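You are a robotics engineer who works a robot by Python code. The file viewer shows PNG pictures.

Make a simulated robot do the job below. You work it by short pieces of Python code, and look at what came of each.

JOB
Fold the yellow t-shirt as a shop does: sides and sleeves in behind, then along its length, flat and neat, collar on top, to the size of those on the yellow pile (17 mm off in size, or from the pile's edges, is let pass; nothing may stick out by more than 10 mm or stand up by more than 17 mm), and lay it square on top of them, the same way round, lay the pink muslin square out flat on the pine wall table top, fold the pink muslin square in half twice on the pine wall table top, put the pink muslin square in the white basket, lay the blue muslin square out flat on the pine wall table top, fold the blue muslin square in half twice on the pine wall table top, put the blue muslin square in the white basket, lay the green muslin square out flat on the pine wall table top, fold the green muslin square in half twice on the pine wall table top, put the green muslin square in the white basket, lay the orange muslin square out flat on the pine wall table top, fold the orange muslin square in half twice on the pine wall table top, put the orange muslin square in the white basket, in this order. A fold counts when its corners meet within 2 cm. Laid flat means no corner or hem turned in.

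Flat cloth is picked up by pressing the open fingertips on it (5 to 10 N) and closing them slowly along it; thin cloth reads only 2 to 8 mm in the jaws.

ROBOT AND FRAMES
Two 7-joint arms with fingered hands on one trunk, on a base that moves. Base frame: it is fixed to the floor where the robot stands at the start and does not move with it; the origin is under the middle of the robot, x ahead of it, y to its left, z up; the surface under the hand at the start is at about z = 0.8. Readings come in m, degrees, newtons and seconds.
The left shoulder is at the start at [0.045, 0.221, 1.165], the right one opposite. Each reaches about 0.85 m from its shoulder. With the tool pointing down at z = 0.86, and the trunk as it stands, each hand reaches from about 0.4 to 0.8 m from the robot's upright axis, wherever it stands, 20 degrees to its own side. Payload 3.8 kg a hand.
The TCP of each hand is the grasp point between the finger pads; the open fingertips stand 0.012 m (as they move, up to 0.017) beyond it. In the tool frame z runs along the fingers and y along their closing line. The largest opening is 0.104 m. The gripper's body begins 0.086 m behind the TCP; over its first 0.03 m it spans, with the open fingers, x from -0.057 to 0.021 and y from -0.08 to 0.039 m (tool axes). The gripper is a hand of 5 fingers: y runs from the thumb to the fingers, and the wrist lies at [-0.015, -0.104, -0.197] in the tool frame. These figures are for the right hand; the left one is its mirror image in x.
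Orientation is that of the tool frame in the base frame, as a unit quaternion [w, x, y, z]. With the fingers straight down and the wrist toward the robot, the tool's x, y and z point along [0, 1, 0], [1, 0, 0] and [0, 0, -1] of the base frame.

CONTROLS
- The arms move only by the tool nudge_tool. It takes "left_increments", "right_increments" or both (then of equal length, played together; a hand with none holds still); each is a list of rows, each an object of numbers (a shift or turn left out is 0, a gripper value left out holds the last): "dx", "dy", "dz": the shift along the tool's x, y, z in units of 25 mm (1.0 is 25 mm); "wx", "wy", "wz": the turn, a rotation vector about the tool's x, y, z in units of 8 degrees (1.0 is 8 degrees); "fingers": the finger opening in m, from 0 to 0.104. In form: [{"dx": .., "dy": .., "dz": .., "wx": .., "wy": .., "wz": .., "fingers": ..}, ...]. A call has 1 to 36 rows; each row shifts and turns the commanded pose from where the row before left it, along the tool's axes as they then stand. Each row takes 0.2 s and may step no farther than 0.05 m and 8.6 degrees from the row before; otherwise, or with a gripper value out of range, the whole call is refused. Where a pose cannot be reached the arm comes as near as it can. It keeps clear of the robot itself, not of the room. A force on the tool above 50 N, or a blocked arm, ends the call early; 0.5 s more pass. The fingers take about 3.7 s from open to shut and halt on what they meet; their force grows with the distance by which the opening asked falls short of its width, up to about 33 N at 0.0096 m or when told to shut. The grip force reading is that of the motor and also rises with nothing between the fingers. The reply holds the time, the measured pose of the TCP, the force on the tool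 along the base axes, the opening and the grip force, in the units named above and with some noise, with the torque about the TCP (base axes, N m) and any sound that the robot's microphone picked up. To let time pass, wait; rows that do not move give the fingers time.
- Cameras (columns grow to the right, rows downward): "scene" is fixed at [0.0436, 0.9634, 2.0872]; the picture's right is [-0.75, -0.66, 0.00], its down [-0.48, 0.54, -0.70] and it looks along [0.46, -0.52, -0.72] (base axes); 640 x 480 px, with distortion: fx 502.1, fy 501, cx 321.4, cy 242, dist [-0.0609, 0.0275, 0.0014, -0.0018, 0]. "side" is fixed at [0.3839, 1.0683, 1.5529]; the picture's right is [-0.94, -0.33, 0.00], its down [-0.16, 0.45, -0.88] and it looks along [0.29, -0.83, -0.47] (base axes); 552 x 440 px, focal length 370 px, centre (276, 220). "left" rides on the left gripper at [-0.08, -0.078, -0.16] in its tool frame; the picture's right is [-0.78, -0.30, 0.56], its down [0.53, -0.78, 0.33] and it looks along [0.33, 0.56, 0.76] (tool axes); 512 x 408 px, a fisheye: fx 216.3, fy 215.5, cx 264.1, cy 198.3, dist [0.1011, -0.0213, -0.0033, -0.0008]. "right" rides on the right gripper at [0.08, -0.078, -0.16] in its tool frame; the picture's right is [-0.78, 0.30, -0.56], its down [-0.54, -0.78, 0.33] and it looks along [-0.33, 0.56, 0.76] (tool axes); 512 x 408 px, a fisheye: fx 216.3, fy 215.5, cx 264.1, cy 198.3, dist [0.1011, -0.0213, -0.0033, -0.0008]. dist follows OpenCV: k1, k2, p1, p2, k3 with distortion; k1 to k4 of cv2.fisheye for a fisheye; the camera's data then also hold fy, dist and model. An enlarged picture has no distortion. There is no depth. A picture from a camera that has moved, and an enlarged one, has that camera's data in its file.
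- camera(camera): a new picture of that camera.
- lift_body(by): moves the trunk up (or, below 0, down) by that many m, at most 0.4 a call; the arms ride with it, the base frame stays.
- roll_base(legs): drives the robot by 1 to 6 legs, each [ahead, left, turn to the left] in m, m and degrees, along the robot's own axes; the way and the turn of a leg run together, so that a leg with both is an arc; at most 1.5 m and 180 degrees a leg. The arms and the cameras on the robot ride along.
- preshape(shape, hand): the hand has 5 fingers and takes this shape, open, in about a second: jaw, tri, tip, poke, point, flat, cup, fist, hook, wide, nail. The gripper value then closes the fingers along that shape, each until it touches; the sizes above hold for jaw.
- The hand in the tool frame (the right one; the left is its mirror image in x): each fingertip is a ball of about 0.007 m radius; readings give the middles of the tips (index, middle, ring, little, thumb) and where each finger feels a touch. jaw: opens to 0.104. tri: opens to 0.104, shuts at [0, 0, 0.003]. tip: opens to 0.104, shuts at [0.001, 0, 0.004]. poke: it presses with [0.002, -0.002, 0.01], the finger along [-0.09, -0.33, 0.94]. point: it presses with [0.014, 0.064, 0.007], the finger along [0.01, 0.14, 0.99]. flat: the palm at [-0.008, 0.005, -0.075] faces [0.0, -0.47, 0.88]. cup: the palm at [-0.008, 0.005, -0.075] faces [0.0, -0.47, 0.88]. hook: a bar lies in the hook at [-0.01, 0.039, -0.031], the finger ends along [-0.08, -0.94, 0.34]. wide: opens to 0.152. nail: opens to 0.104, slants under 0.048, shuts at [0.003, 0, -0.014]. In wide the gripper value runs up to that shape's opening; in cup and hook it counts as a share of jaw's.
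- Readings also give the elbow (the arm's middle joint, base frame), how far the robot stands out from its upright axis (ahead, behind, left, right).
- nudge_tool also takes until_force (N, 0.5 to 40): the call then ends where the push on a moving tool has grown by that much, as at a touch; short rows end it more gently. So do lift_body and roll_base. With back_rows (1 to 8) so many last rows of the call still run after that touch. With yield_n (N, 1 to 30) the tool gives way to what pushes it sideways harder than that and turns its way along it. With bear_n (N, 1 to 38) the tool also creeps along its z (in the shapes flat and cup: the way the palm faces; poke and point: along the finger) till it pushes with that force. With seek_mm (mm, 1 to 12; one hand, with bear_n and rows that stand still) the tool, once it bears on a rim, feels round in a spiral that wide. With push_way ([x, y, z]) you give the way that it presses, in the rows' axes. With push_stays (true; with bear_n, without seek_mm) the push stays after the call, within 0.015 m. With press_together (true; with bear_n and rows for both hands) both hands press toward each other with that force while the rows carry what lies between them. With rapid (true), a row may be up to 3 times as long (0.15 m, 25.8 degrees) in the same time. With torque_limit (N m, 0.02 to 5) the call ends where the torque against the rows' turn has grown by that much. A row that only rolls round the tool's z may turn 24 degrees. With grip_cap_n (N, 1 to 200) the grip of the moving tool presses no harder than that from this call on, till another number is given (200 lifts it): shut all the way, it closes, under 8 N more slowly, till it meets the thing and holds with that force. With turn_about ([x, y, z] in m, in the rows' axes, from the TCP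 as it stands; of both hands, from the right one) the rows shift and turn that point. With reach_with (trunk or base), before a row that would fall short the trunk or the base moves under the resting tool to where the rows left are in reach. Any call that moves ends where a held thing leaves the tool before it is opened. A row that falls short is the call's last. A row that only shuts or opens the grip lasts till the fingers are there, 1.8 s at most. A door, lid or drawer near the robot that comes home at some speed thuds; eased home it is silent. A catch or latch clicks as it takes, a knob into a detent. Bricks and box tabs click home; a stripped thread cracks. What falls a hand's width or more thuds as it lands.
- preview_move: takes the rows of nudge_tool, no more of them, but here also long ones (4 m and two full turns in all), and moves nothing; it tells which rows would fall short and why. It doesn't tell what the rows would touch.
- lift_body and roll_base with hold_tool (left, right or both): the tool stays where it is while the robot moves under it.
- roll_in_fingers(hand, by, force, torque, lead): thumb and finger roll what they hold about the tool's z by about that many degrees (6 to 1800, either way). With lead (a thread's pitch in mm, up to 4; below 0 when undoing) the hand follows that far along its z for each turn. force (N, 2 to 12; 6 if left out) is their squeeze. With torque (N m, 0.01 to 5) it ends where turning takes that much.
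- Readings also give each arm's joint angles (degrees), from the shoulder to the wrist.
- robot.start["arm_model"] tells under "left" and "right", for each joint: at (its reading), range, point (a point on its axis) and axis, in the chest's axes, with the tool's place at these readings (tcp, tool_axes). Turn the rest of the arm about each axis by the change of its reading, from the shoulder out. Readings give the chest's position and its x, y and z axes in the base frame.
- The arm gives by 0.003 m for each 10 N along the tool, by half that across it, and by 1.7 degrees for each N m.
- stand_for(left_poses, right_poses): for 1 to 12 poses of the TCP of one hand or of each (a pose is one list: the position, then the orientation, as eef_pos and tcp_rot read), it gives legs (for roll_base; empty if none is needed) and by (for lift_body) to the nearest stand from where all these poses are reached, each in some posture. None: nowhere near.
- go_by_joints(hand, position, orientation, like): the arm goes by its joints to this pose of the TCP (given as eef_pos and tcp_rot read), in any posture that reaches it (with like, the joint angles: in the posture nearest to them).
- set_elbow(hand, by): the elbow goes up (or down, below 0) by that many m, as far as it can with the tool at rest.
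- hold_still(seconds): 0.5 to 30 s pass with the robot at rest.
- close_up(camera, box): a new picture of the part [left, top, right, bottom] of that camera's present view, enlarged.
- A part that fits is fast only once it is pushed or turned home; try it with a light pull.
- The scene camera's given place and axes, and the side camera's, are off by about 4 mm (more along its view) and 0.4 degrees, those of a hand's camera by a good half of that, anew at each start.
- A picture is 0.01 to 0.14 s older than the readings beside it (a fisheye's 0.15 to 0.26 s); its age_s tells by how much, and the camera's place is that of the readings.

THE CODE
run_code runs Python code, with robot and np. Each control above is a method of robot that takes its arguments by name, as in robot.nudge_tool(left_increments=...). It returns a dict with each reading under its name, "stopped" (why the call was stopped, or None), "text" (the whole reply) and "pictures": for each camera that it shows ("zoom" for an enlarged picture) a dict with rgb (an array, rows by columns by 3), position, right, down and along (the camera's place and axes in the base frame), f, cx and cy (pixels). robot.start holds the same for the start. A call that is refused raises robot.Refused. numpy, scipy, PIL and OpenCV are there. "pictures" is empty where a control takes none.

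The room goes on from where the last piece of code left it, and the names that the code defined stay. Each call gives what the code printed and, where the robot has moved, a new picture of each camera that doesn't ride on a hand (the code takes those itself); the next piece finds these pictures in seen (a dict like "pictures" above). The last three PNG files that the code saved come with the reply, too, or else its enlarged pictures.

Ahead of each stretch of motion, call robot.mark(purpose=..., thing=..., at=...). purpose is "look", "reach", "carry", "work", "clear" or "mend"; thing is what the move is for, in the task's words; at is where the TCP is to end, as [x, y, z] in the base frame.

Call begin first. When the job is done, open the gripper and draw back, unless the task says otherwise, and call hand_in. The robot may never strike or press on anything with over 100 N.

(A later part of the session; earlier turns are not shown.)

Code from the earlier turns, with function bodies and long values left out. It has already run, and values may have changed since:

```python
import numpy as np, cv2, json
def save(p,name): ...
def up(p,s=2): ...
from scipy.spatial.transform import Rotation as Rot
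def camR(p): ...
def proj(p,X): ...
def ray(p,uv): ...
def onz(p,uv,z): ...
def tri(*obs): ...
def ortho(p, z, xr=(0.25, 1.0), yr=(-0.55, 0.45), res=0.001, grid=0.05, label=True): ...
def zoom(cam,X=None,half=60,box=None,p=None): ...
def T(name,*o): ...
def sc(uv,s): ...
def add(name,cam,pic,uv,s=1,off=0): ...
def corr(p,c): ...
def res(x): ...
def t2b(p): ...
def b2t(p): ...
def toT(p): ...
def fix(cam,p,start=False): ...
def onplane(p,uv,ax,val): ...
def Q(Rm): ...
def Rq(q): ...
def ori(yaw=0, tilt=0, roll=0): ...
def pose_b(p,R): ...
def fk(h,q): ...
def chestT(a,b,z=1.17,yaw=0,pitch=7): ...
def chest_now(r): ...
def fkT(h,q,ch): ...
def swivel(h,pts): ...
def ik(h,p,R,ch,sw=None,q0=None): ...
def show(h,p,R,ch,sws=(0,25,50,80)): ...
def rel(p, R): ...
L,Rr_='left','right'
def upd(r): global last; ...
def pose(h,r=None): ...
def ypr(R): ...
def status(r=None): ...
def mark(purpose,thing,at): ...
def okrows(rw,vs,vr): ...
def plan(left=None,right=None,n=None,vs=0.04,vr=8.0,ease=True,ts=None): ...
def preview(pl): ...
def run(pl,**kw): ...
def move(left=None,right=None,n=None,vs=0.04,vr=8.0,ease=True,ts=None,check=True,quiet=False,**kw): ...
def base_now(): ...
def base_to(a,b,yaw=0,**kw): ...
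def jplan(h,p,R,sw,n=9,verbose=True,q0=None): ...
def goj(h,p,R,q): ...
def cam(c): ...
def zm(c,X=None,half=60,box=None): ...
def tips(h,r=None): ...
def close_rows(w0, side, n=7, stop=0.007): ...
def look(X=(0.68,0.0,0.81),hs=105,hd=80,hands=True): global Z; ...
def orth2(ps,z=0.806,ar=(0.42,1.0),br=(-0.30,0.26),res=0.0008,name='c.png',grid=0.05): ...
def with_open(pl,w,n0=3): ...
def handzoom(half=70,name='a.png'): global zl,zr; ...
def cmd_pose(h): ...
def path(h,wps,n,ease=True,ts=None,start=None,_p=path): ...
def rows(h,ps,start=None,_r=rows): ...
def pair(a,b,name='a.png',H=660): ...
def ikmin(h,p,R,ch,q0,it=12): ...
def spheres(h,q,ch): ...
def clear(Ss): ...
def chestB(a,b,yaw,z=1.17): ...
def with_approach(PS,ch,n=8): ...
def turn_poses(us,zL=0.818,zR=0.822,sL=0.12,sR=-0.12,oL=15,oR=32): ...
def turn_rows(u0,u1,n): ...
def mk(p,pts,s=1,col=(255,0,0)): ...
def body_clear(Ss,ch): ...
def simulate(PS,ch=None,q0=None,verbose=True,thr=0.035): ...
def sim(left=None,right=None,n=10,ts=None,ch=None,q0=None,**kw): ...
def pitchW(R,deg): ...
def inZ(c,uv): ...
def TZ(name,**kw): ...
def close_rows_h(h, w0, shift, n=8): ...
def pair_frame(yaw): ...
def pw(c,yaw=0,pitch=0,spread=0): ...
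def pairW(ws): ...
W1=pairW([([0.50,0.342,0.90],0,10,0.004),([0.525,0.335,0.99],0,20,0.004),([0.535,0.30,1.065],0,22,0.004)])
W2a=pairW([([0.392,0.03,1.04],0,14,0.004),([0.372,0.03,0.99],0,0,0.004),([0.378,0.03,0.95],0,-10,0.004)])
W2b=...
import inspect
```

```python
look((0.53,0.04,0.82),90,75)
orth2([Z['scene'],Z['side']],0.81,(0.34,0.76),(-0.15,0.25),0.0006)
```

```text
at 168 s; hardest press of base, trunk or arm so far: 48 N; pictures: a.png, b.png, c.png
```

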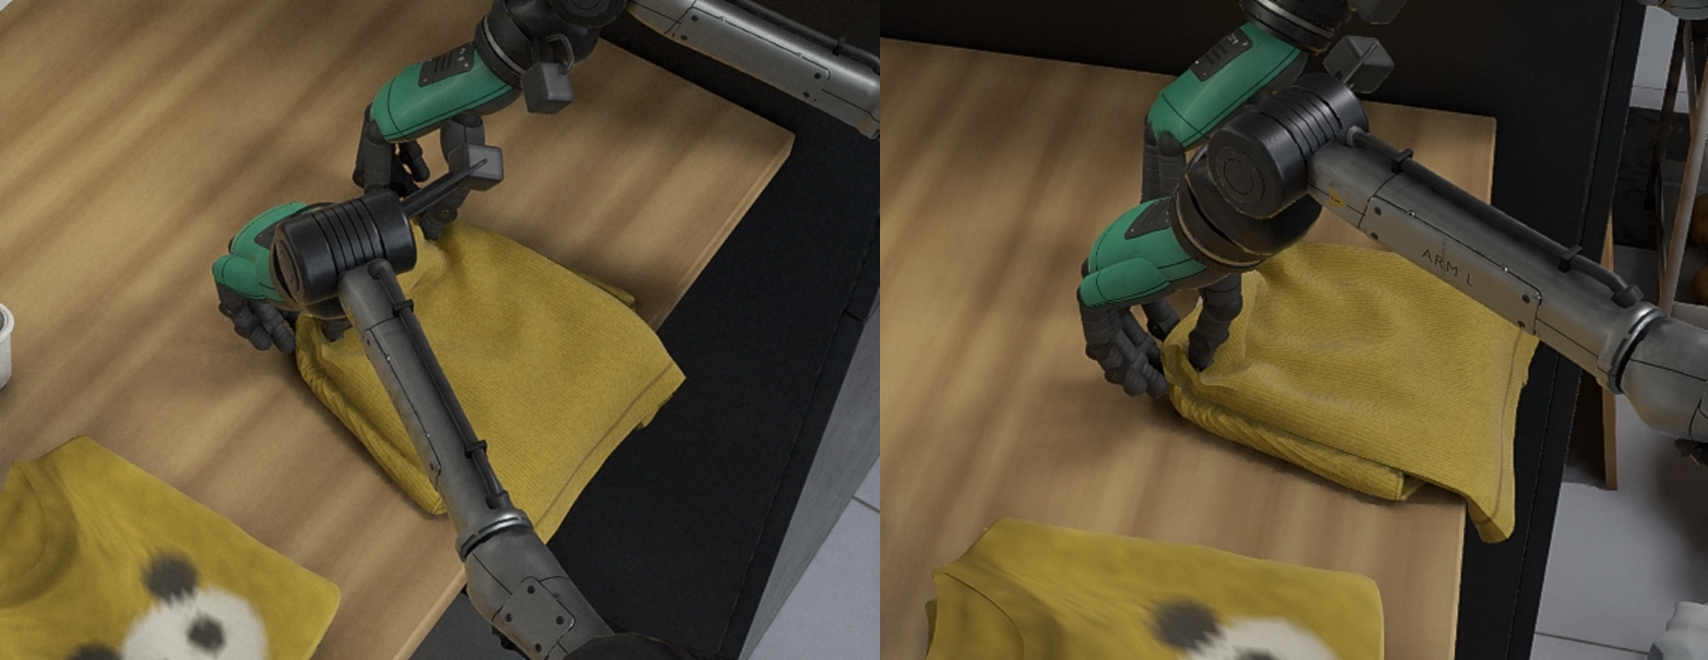

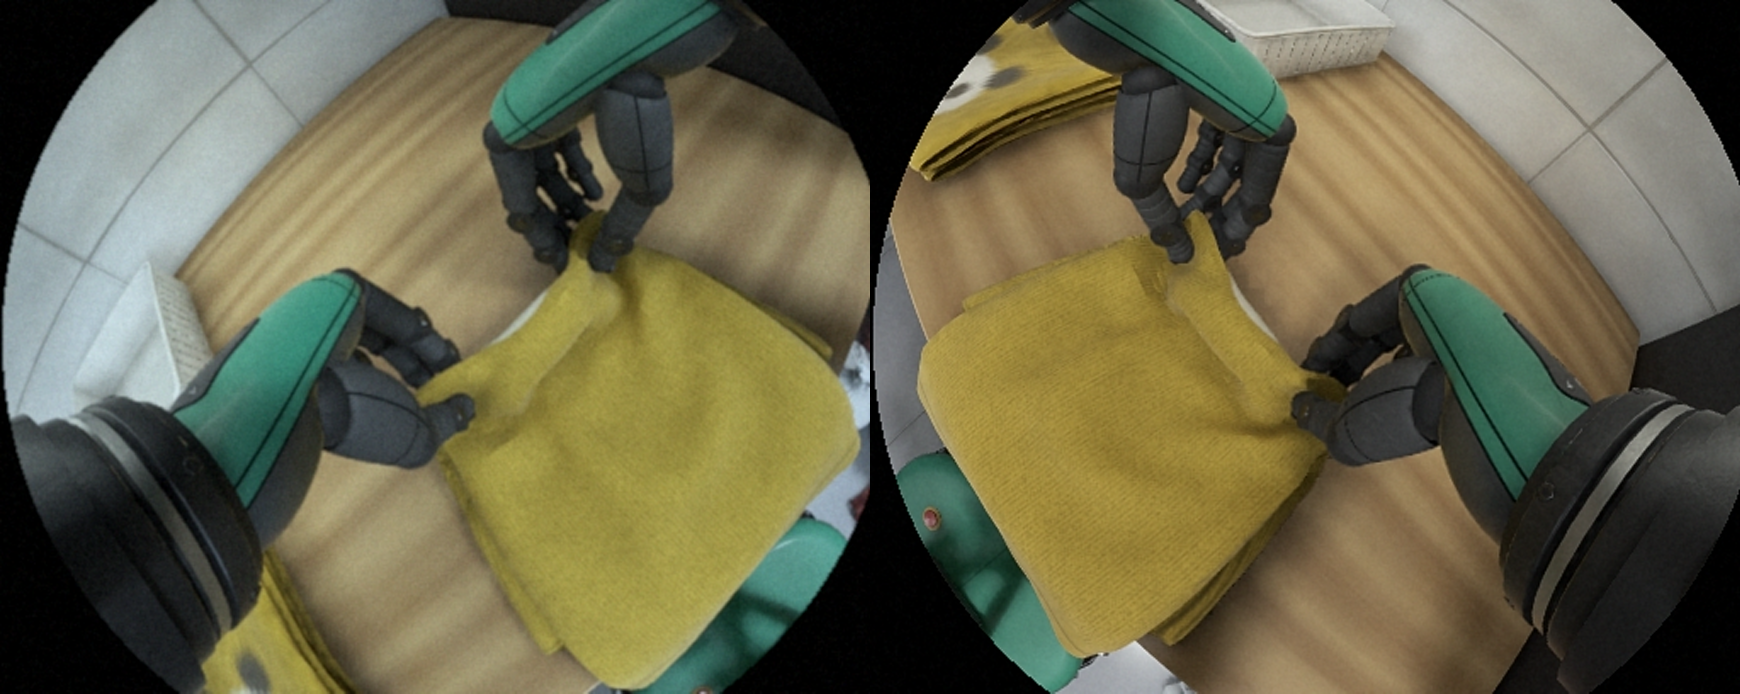

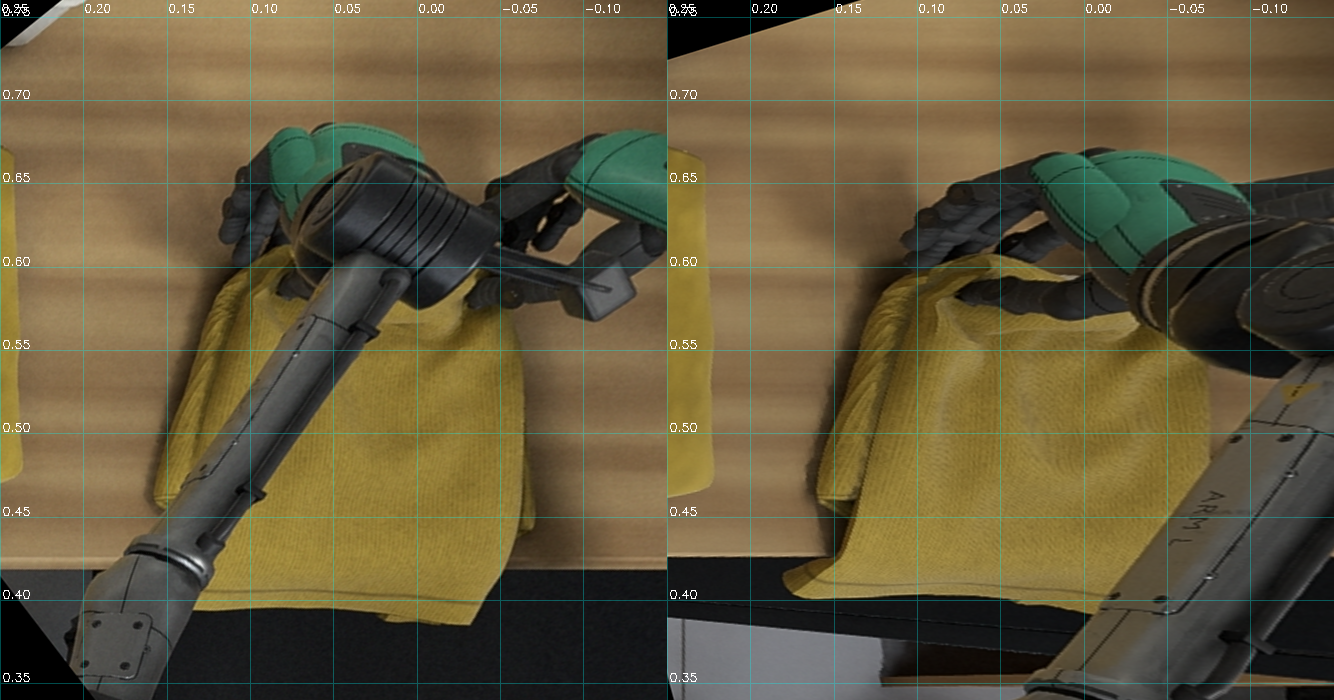

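```python
for t in (25,35,45):
    RL=pitchW(ori(-25,0,-5),t); RR=pitchW(ori(25,0,5),t)
    print(t,ypr(RL).round(0),ypr(RR).round(0))
    sim(left=[((0.58,0.09,0.88),pitchW(ori(-25,0,-5),0),0.05),((0.42,0.115,0.88),RL,0.05),((0.405,0.115,0.812),RL,0.05)],
        right=[((0.58,-0.025,0.88),pitchW(ori(25,0,5),0),0.05),((0.42,-0.02,0.88),RR,0.05),((0.405,-0.02,0.812),RR,0.05)],n=14)
```

```text
25 [-25.  23.   6.] [25. 23. -6.]
err {'left': 0, 'right': 0} arm-arm (0.013, 'cam', 'cam', 2) {}
   left [ 31.  38. -62. 120.  -9. -56.  52.] sw50 E [0.1  0.48 0.95]
   right [ -3.  30. -19. 125.  12. -44.   8.] sw32 E [-0.03 -0.26  0.91]
35 [-24.  32.  10.] [ 24.  32. -10.]
err {'left': 0, 'right': 0} arm-arm (0.013, 'cam', 'cam', 2) {}
   left [ 25.  38. -63. 119. -27. -51.  58.] sw47 E [0.08 0.48 0.94]
   right [-10.  28. -18. 125.   3. -30.   8.] sw28 E [-0.07 -0.24  0.91]
45 [-22.  41.  14.] [ 22.  41. -14.]
err {'left': 0, 'right': 0} arm-arm (0.013, 'cam', 'cam', 1) {}
   left [ 20.  37. -62. 117. -48. -47.  67.] sw43 E [0.06 0.48 0.93]
   right [-16.  22. -16. 122.  -5. -15.   5.] sw22 E [-0.09 -0.22  0.9 ]
at 168 s; hardest press of base, trunk or arm so far: 48 N; pictures: none, as the robot has not moved
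```

```python
mark('reach','hem corners of the yellow t-shirt',(0.41,0.05,0.87))
RL35=pitchW(ori(-25,0,-5),35); RR35=pitchW(ori(25,0,5),35)
pL,RL_=cmd_pose(L); pR,RR_=cmd_pose(Rr_)
pl=plan(left=[((0.575,0.09,0.875),pitchW(ori(-25,0,-5),-5),0.05),((0.48,0.11,0.89),pitchW(ori(-25,0,-5),20),0.05),((0.40,0.115,0.865),RL35,0.055)],
        right=[((0.575,-0.028,0.875),pitchW(ori(25,0,5),-5),0.05),((0.48,-0.024,0.89),pitchW(ori(25,0,5),20),0.05),((0.40,-0.02,0.865),RR35,0.055)],n=12)
pl=with_open(pl,0.04,4)
print(preview(pl))
run(pl); status()
look((0.50,0.04,0.82),90,75)
orth2([Z['scene'],Z['side']],0.81,(0.34,0.76),(-0.15,0.25),0.0006)
```

```text
every row is in reach
t 172.3 base [-0.059  0.111] -0.35 chest z 1.172
  left [0.3991 0.1148 0.8651] ytr [-23.6  31.7  10. ] w 0.0539 g 0.1 F [-0.8  0.3  0.2] E [0.1  0.49 0.95] sw49 [ 30  40 -63 127 -20 -59  54]
  right [ 0.3996 -0.0209  0.8656] ytr [ 23.8  31.9 -10. ] w 0.0539 g 0.0 F [-0.  -0.6  0.1] E [-0.06 -0.25  0.91] sw29 [ -9  29 -16 133   6 -39   6]
at 172 s; hardest press of base, trunk or arm so far: 48 N; pictures: scene, side, a.png, b.png, c.png
```

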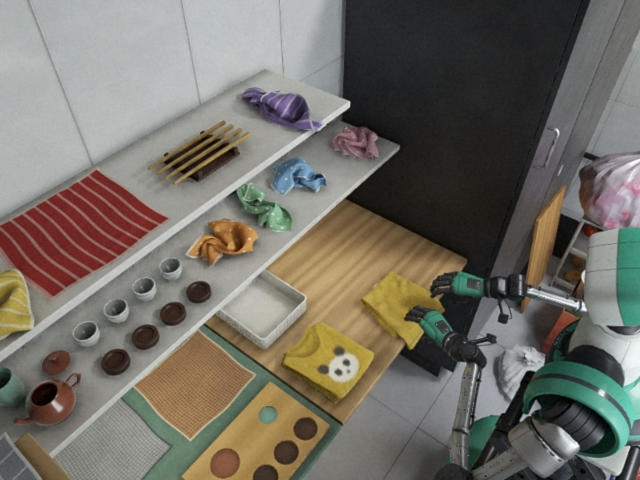

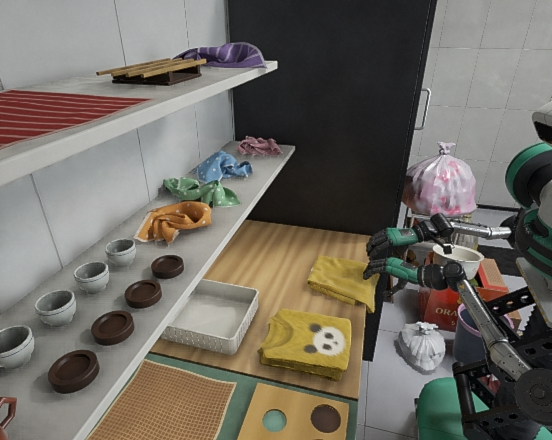

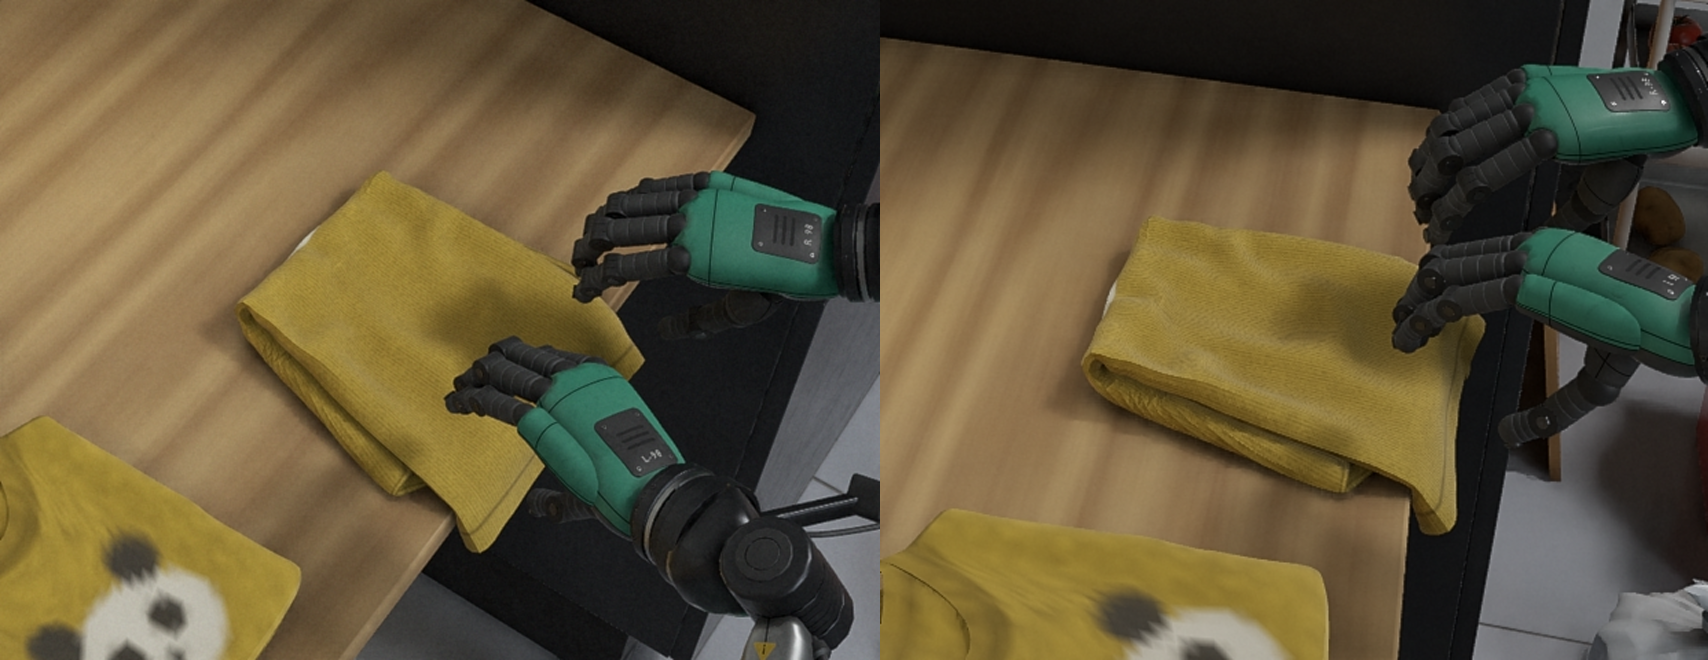

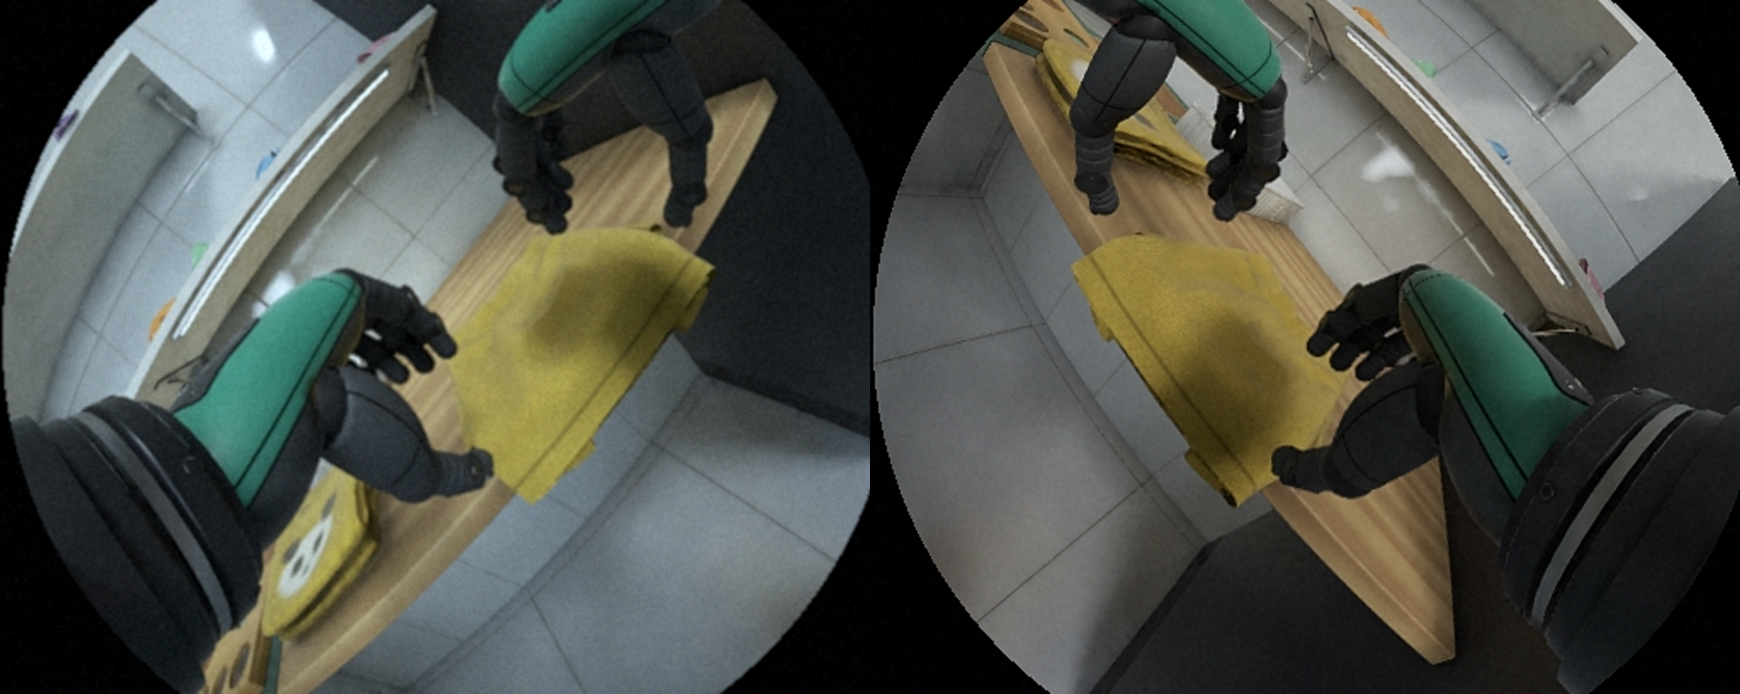

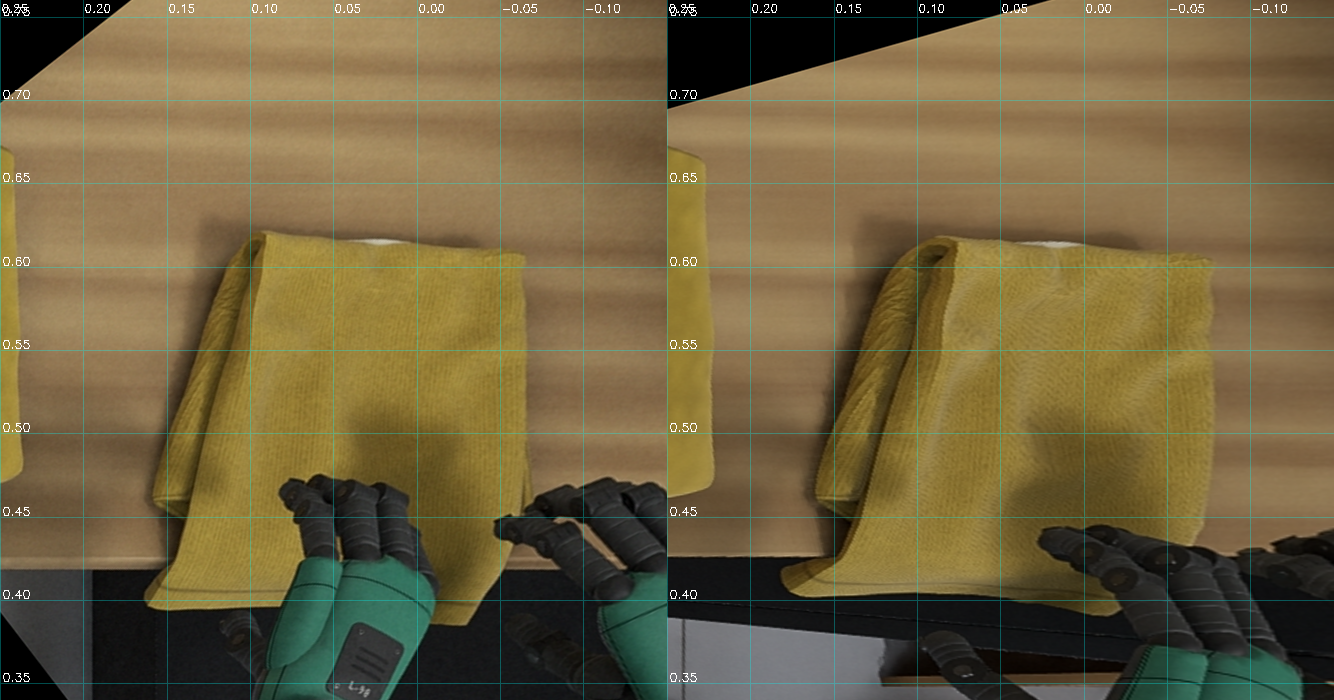

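```python
TZ('hemR',scene=(645,358),left=(713,268),right=(1236,505))
TZ('hemL',scene=(478,552),side=(1450,533),left=(533,503),right=(1072,266))
TZ('flapR tip',left=(684,333),right=(1185,457))
TZ('flapL tip',left=(593,452),right=(1109,342))
zl=zm('left',(0.40,0.05,0.80),90); zr=zm('right',(0.40,0.05,0.80),90)
save(np.hstack([up(zl,1.6),up(zr,1.6)]),'a.png')
print(tips(L).round(3)); print(tips(Rr_).round(3))
```

```text
hemR [ 0.389  -0.0477  0.7858] [array([0.6, 2.3]), array([-2.6, -0.2]), array([0.8, 2.1])]
hemL [0.4024 0.1431 0.7798] [array([1.8, 1.2]), array([-0.2, -0.2]), array([-3.2,  0.7]), array([0.6, 2.6])]
flapR tip [ 0.3909 -0.0037  0.7751] [array([-1.6, -1.1]), array([-1.6,  1.1])]
flapL tip [0.4097 0.091  0.7616] [array([-1.9, -1.8]), array([-2.2,  1.2])]
[[0.424 0.095 0.878]
 [0.431 0.11  0.881]
 [0.436 0.125 0.888]
 [0.437 0.138 0.902]
 [0.375 0.129 0.844]]
[[ 0.425 -0.     0.879]
 [ 0.432 -0.016  0.882]
 [ 0.437 -0.032  0.889]
 [ 0.437 -0.045  0.902]
 [ 0.375 -0.036  0.845]]
at 172 s; hardest press of base, trunk or arm so far: 48 N; pictures: a.png
```

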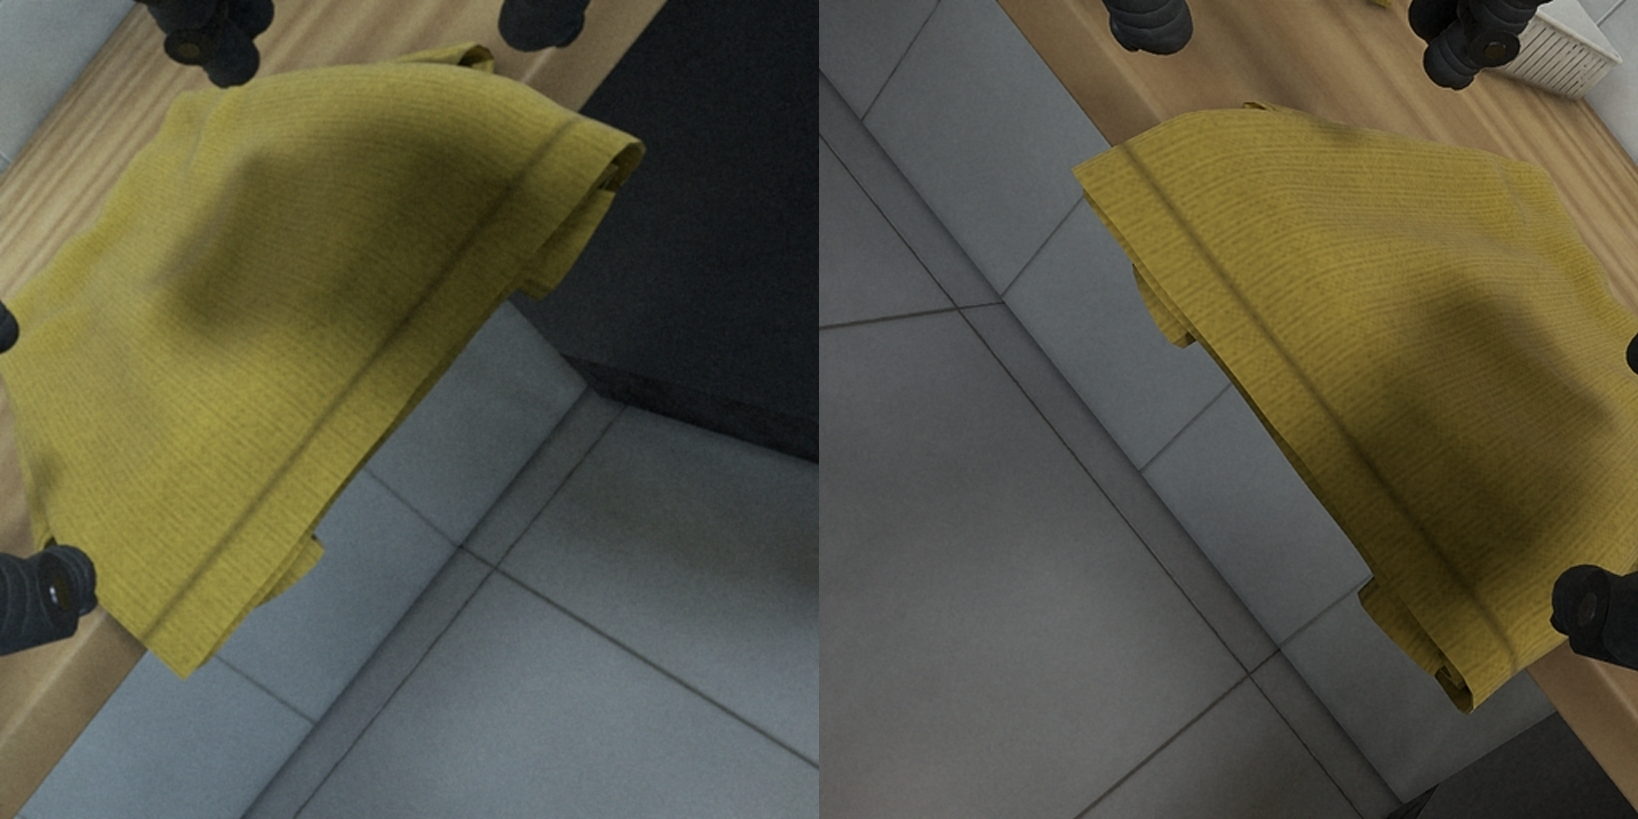

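```python
def RP(h,p,toe=17,roll=6,yaw=0):
    s=1 if h==L else -1
    return Rot.from_euler('z',yaw,degrees=True).as_matrix()@pitchW(ori(-s*toe,0,-s*roll),p)
def tipsat(h,p,R,w):
    s=-1 if h==L else 1; y=0.007+w/2
    T_=np.array([[s*0.006,y,0.004],[-s*0.011,y,0.004],[-s*0.028,y+.001,0],[-s*0.043,y,-0.015],[0,-y-0.001,0.002]])
    return (T_@R.T+np.array(p)).round(3)
WL=[((0.392,0.112,0.83),RP(L,45),0.09),((0.412,0.108,0.805),RP(L,48),0.10),((0.428,0.106,0.80),RP(L,48),0.10)]
WR=[((0.392,-0.018,0.83),RP(Rr_,45),0.09),((0.412,-0.014,0.805),RP(Rr_,48),0.10),((0.428,-0.012,0.80),RP(Rr_,48),0.10)]
for w in WL: print(tipsat(L,*w).tolist())
for w in WR: print(tipsat(Rr_,*w).tolist())
sim(left=WL,right=WR,n=10);
print(RP(L,48).T@[0,0,-1],RP(Rr_,48).T@[0,0,-1])
```

```text
[[0.428, 0.091, 0.861], [0.433, 0.107, 0.864], [0.436, 0.123, 0.87], [0.429, 0.139, 0.882], [0.358, 0.127, 0.793]]
[[0.45, 0.085, 0.842], [0.454, 0.101, 0.844], [0.457, 0.118, 0.85], [0.449, 0.134, 0.862], [0.376, 0.125, 0.762]]
[[0.466, 0.083, 0.837], [0.47, 0.099, 0.839], [0.473, 0.116, 0.845], [0.465, 0.132, 0.857], [0.392, 0.123, 0.757]]
[[0.428, 0.003, 0.861], [0.433, -0.013, 0.864], [0.436, -0.029, 0.87], [0.429, -0.045, 0.882], [0.358, -0.033, 0.793]]
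[[0.45, 0.009, 0.842], [0.454, -0.007, 0.844], [0.457, -0.024, 0.85], [0.449, -0.04, 0.862], [0.376, -0.031, 0.762]]
[[0.466, 0.011, 0.837], [0.47, -0.005, 0.839], [0.473, -0.022, 0.845], [0.465, -0.038, 0.857], [0.392, -0.029, 0.757]]
err {'left': 0.0002, 'right': 0.0002} arm-arm (-0.007, 'cam', 'cam', 9) {}
   left [ 21.  32. -64. 108. -58. -48.  81.] sw41 E [0.07 0.46 0.92]
   right [-14.  12. -14. 114. -10.  -8.   7.] sw10 E [-0.09 -0.17  0.89]
[-0.1461 -0.7107  0.6882] [ 0.1461 -0.7107  0.6882]
at 172 s; hardest press of base, trunk or arm so far: 48 N; pictures: none, as the robot has not moved
```

```python
def RP(h,p,toe=19,roll=6,yaw=0):
    s=1 if h==L else -1
    return Rot.from_euler('z',yaw,degrees=True).as_matrix()@pitchW(ori(-s*toe,0,-s*roll),p)
WL=[((0.392,0.114,0.83),RP(L,45),0.09),((0.412,0.114,0.808),RP(L,48),0.10),((0.428,0.114,0.802),RP(L,48),0.10)]
WR=[((0.392,-0.02,0.83),RP(Rr_,45),0.09),((0.412,-0.02,0.808),RP(Rr_,48),0.10),((0.428,-0.02,0.802),RP(Rr_,48),0.10)]
e=sim(left=WL,right=WR,n=10)
assert e[1][0]>0.005
mark('work','yellow t-shirt: slide it back from the edge',(0.448,0.047,0.79))
move(left=WL,right=WR,n=9)
r=run({'left_increments':[{}]*5,'right_increments':[{}]*5},bear_n=3,push_way=[0,-0.72,0.69]); status()
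print(tips(L).round(3),tips(Rr_).round(3))
look((0.50,0.04,0.82),90,75)
```

```text
err {'left': 0.0002, 'right': 0.0002} arm-arm (0.016, 'cam', 'cam', 7) {}
   left [ 21.  34. -63. 109. -57. -47.  80.] sw43 E [0.07 0.47 0.92]
   right [-13.  16. -14. 115.  -7.  -9.   7.] sw15 E [-0.09 -0.19  0.89]
t 174.6 base [-0.059  0.111] -0.35 chest z 1.171
  left [0.429  0.1138 0.8028] ytr [-17.3  45.5   9.7] w 0.0969 g 0.1 F [-1.1  0.1  0.2] E [0.07 0.47 0.92] sw43 [ 22  34 -64 110 -56 -47  80]
  right [ 0.4282 -0.0195  0.8014] ytr [17.4 45.5 -9.9] w 0.0973 g 0.0 F [ 0.4 -0.8  0.3] E [-0.09 -0.19  0.89] sw14 [-14  15 -14 115  -7  -9   7]
t 176.2 base [-0.059  0.111] -0.35 chest z 1.171
  left [0.4286 0.1151 0.7962] ytr [-17.3  45.5   9.5] w 0.0969 g 0.0 F [-1.2  0.1  0.5] E [0.07 0.47 0.92] sw43 [ 21  34 -64 108 -58 -46  81]
  right [ 0.4277 -0.021   0.7949] ytr [17.4 45.5 -9.9] w 0.0973 g 0.0 F [-0.3 -1.2  0. ] E [-0.09 -0.19  0.89] sw15 [-14  15 -14 114  -8  -8   7]
[[0.466 0.091 0.833]
 [0.471 0.107 0.835]
 [0.473 0.123 0.841]
 [0.464 0.139 0.854]
 [0.393 0.133 0.754]] [[ 0.465  0.004  0.833]
 [ 0.47  -0.012  0.834]
 [ 0.472 -0.029  0.84 ]
 [ 0.463 -0.045  0.854]
 [ 0.392 -0.04   0.753]]
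at 176 s; hardest press of base, trunk or arm so far: 48 N; pictures: scene, side, a.png, b.png
```

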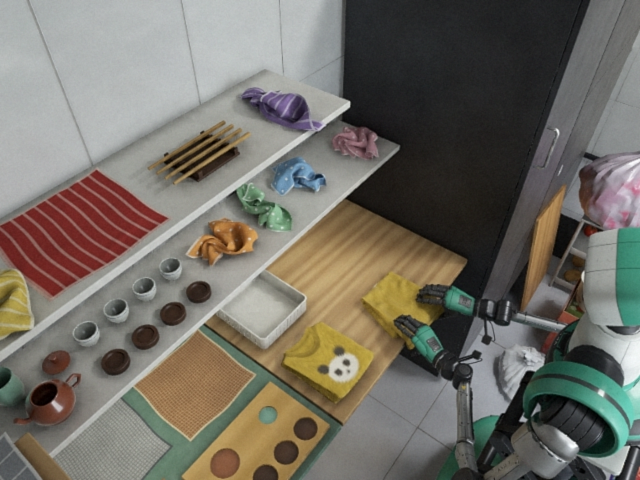

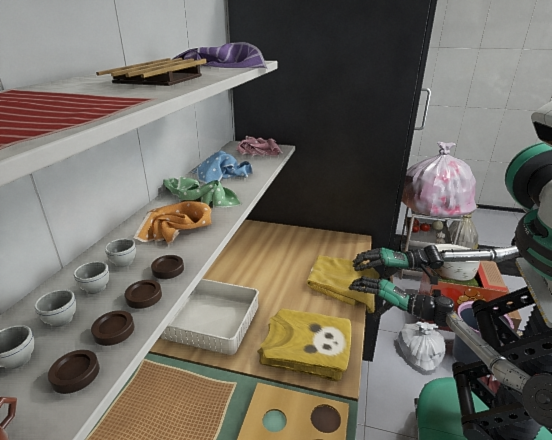

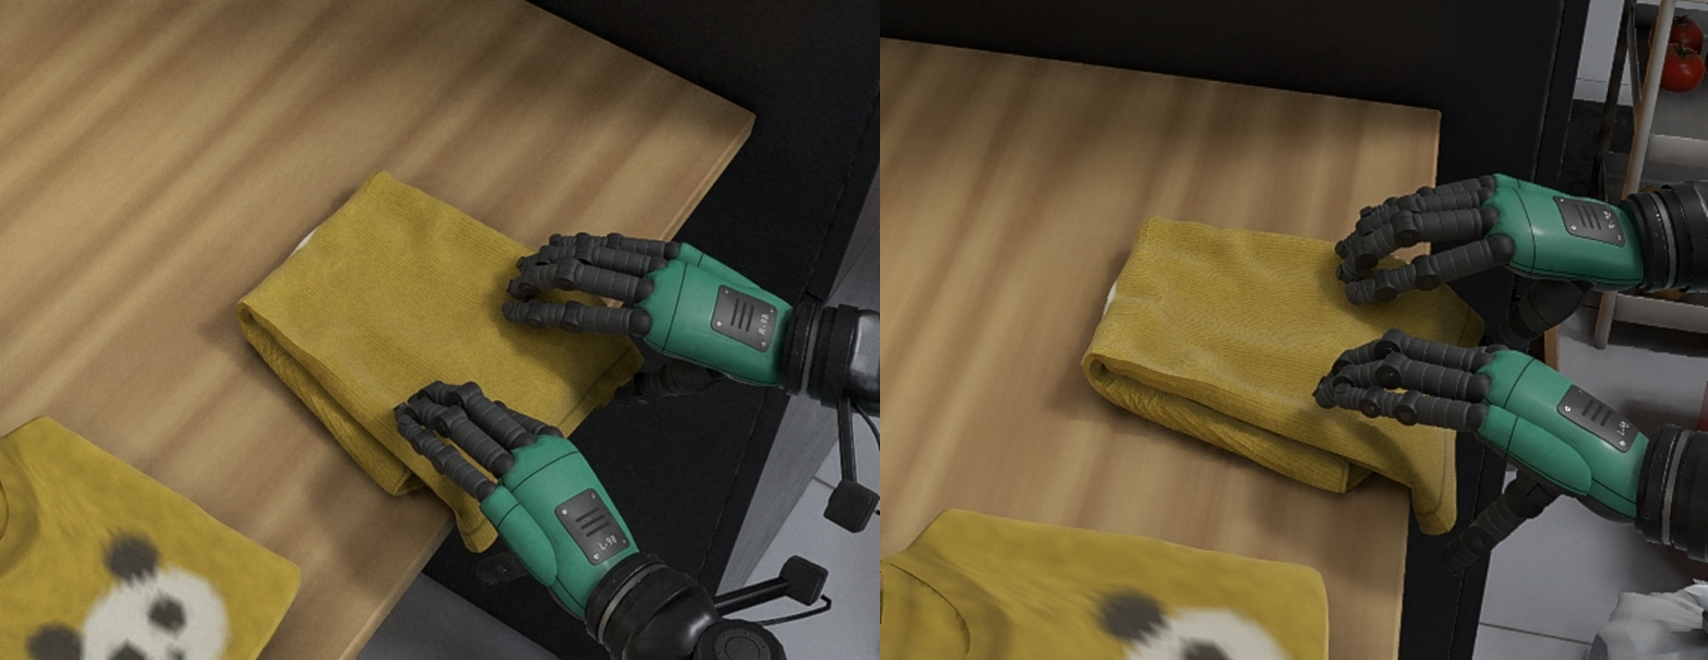

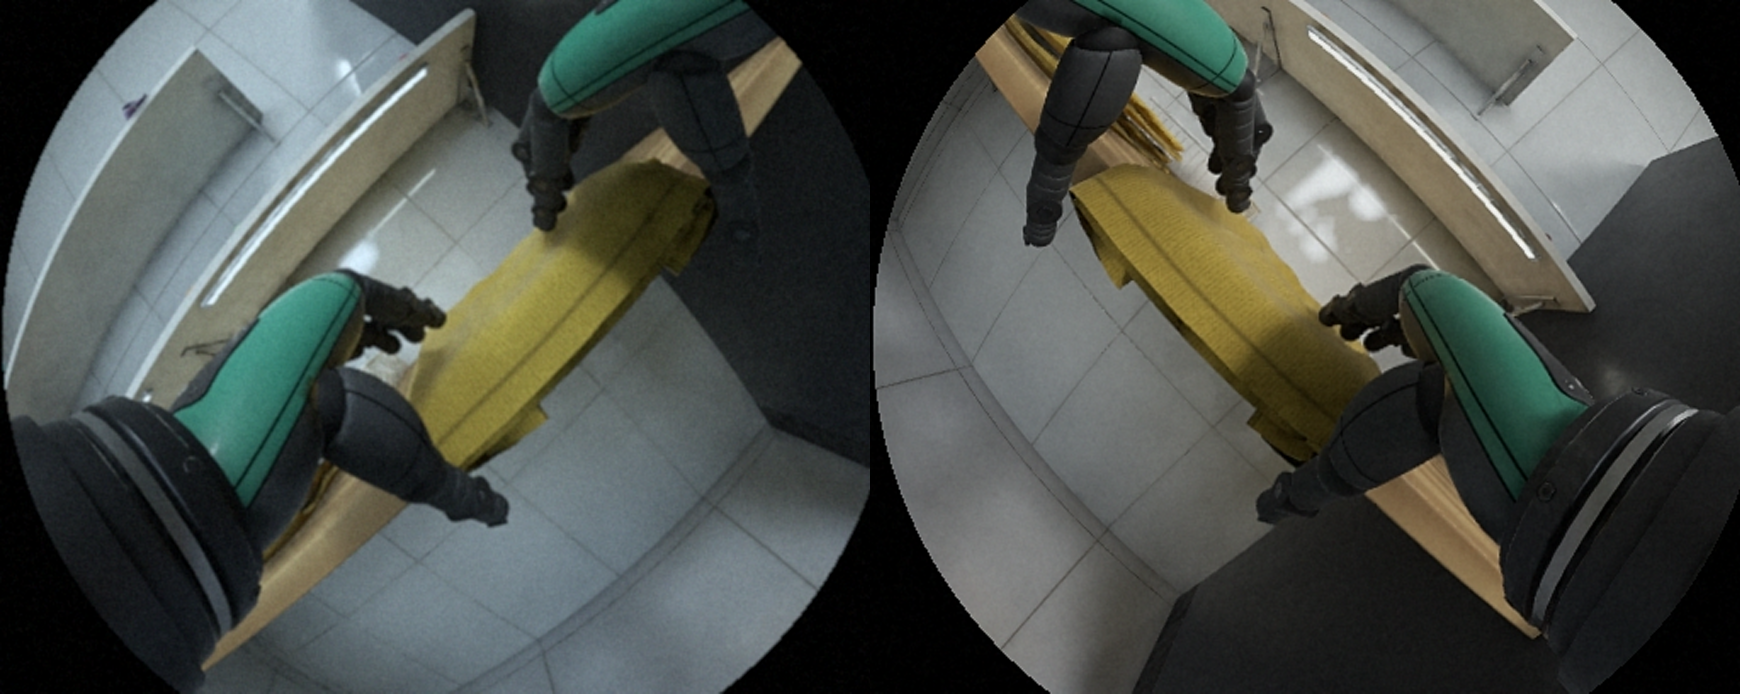

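```python
r=run({'left_increments':[{}]*8,'right_increments':[{}]*8},bear_n=3,push_way=[0,-0.72,0.69]); status()
print(tips(L)[:2].round(3),tips(Rr_)[:2].round(3))
```

```text
t 178.3 base [-0.059  0.111] -0.35 chest z 1.171
  left [0.4293 0.1163 0.7876] ytr [-17.3  45.5   9.7] w 0.0969 g 0.1 F [-1.3  0.3  0. ] E [0.06 0.46 0.92] sw43 [ 21  33 -64 107 -59 -46  83]
  right [ 0.4278 -0.0222  0.7843] ytr [17.4 45.5 -9.9] w 0.0973 g 0.1 F [ 0.1 -0.5  0.4] E [-0.09 -0.18  0.89] sw14 [-14  15 -14 112  -8  -6   6]
[[0.467 0.092 0.825]
 [0.471 0.108 0.827]] [[ 0.465  0.003  0.822]
 [ 0.47  -0.013  0.823]]
at 178 s; hardest press of base, trunk or arm so far: 48 N; pictures: scene, side
```

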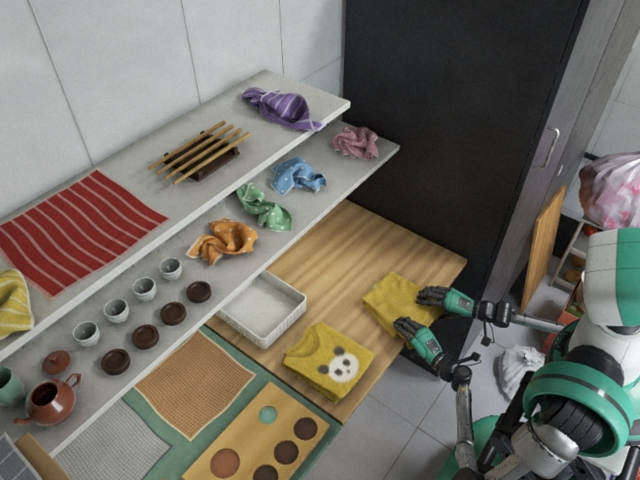

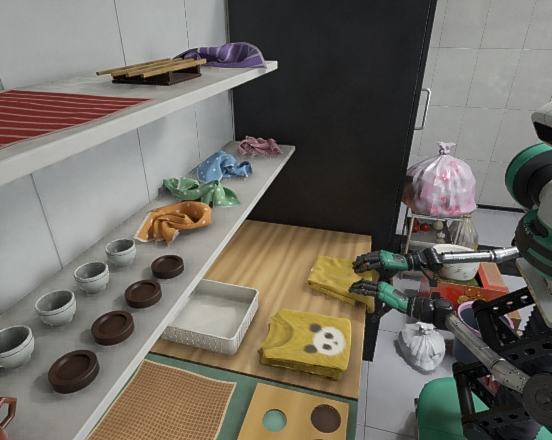

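```python
def slide_rows(h,d,n,n0=0,n1=0):
    p,R=cmd_pose(h); v=R.T@np.array(d,float)/0.025/n
    return [{}]*n0+[dict(dx=float(v[0]),dy=float(v[1]),dz=float(v[2])) for _ in range(n)]+[{}]*n1
r=run({h+'_increments':slide_rows(h,(0.021,0,0),4,5) for h in(L,Rr_)},bear_n=3,push_way=[0,-0.72,0.69]); status()
print(tips(L).round(3),tips(Rr_).round(3))
look((0.50,0.04,0.82),90,75)
```

```text
t 180.7 base [-0.059  0.111] -0.35 chest z 1.171
  left [0.4502 0.1181 0.7768] ytr [-17.5  45.7   9.6] w 0.0969 g 0.2 F [-1.5  0.1  0.6] E [0.07 0.45 0.92] sw44 [ 22  32 -63 102 -60 -43  85]
  right [ 0.449  -0.0233  0.7799] ytr [17.3 45.6 -9.9] w 0.0969 g 0.1 F [-0.9 -0.8  2.2] E [-0.07 -0.19  0.89] sw16 [ -9  15 -15 108  -7  -5   7]
[[0.487 0.094 0.814]
 [0.492 0.109 0.816]
 [0.494 0.126 0.822]
 [0.485 0.142 0.835]
 [0.415 0.136 0.734]] [[ 0.486  0.001  0.818]
 [ 0.491 -0.015  0.819]
 [ 0.494 -0.031  0.825]
 [ 0.484 -0.047  0.839]
 [ 0.413 -0.042  0.738]]
at 181 s; hardest press of base, trunk or arm so far: 48 N; pictures: scene, side, a.png, b.png
```

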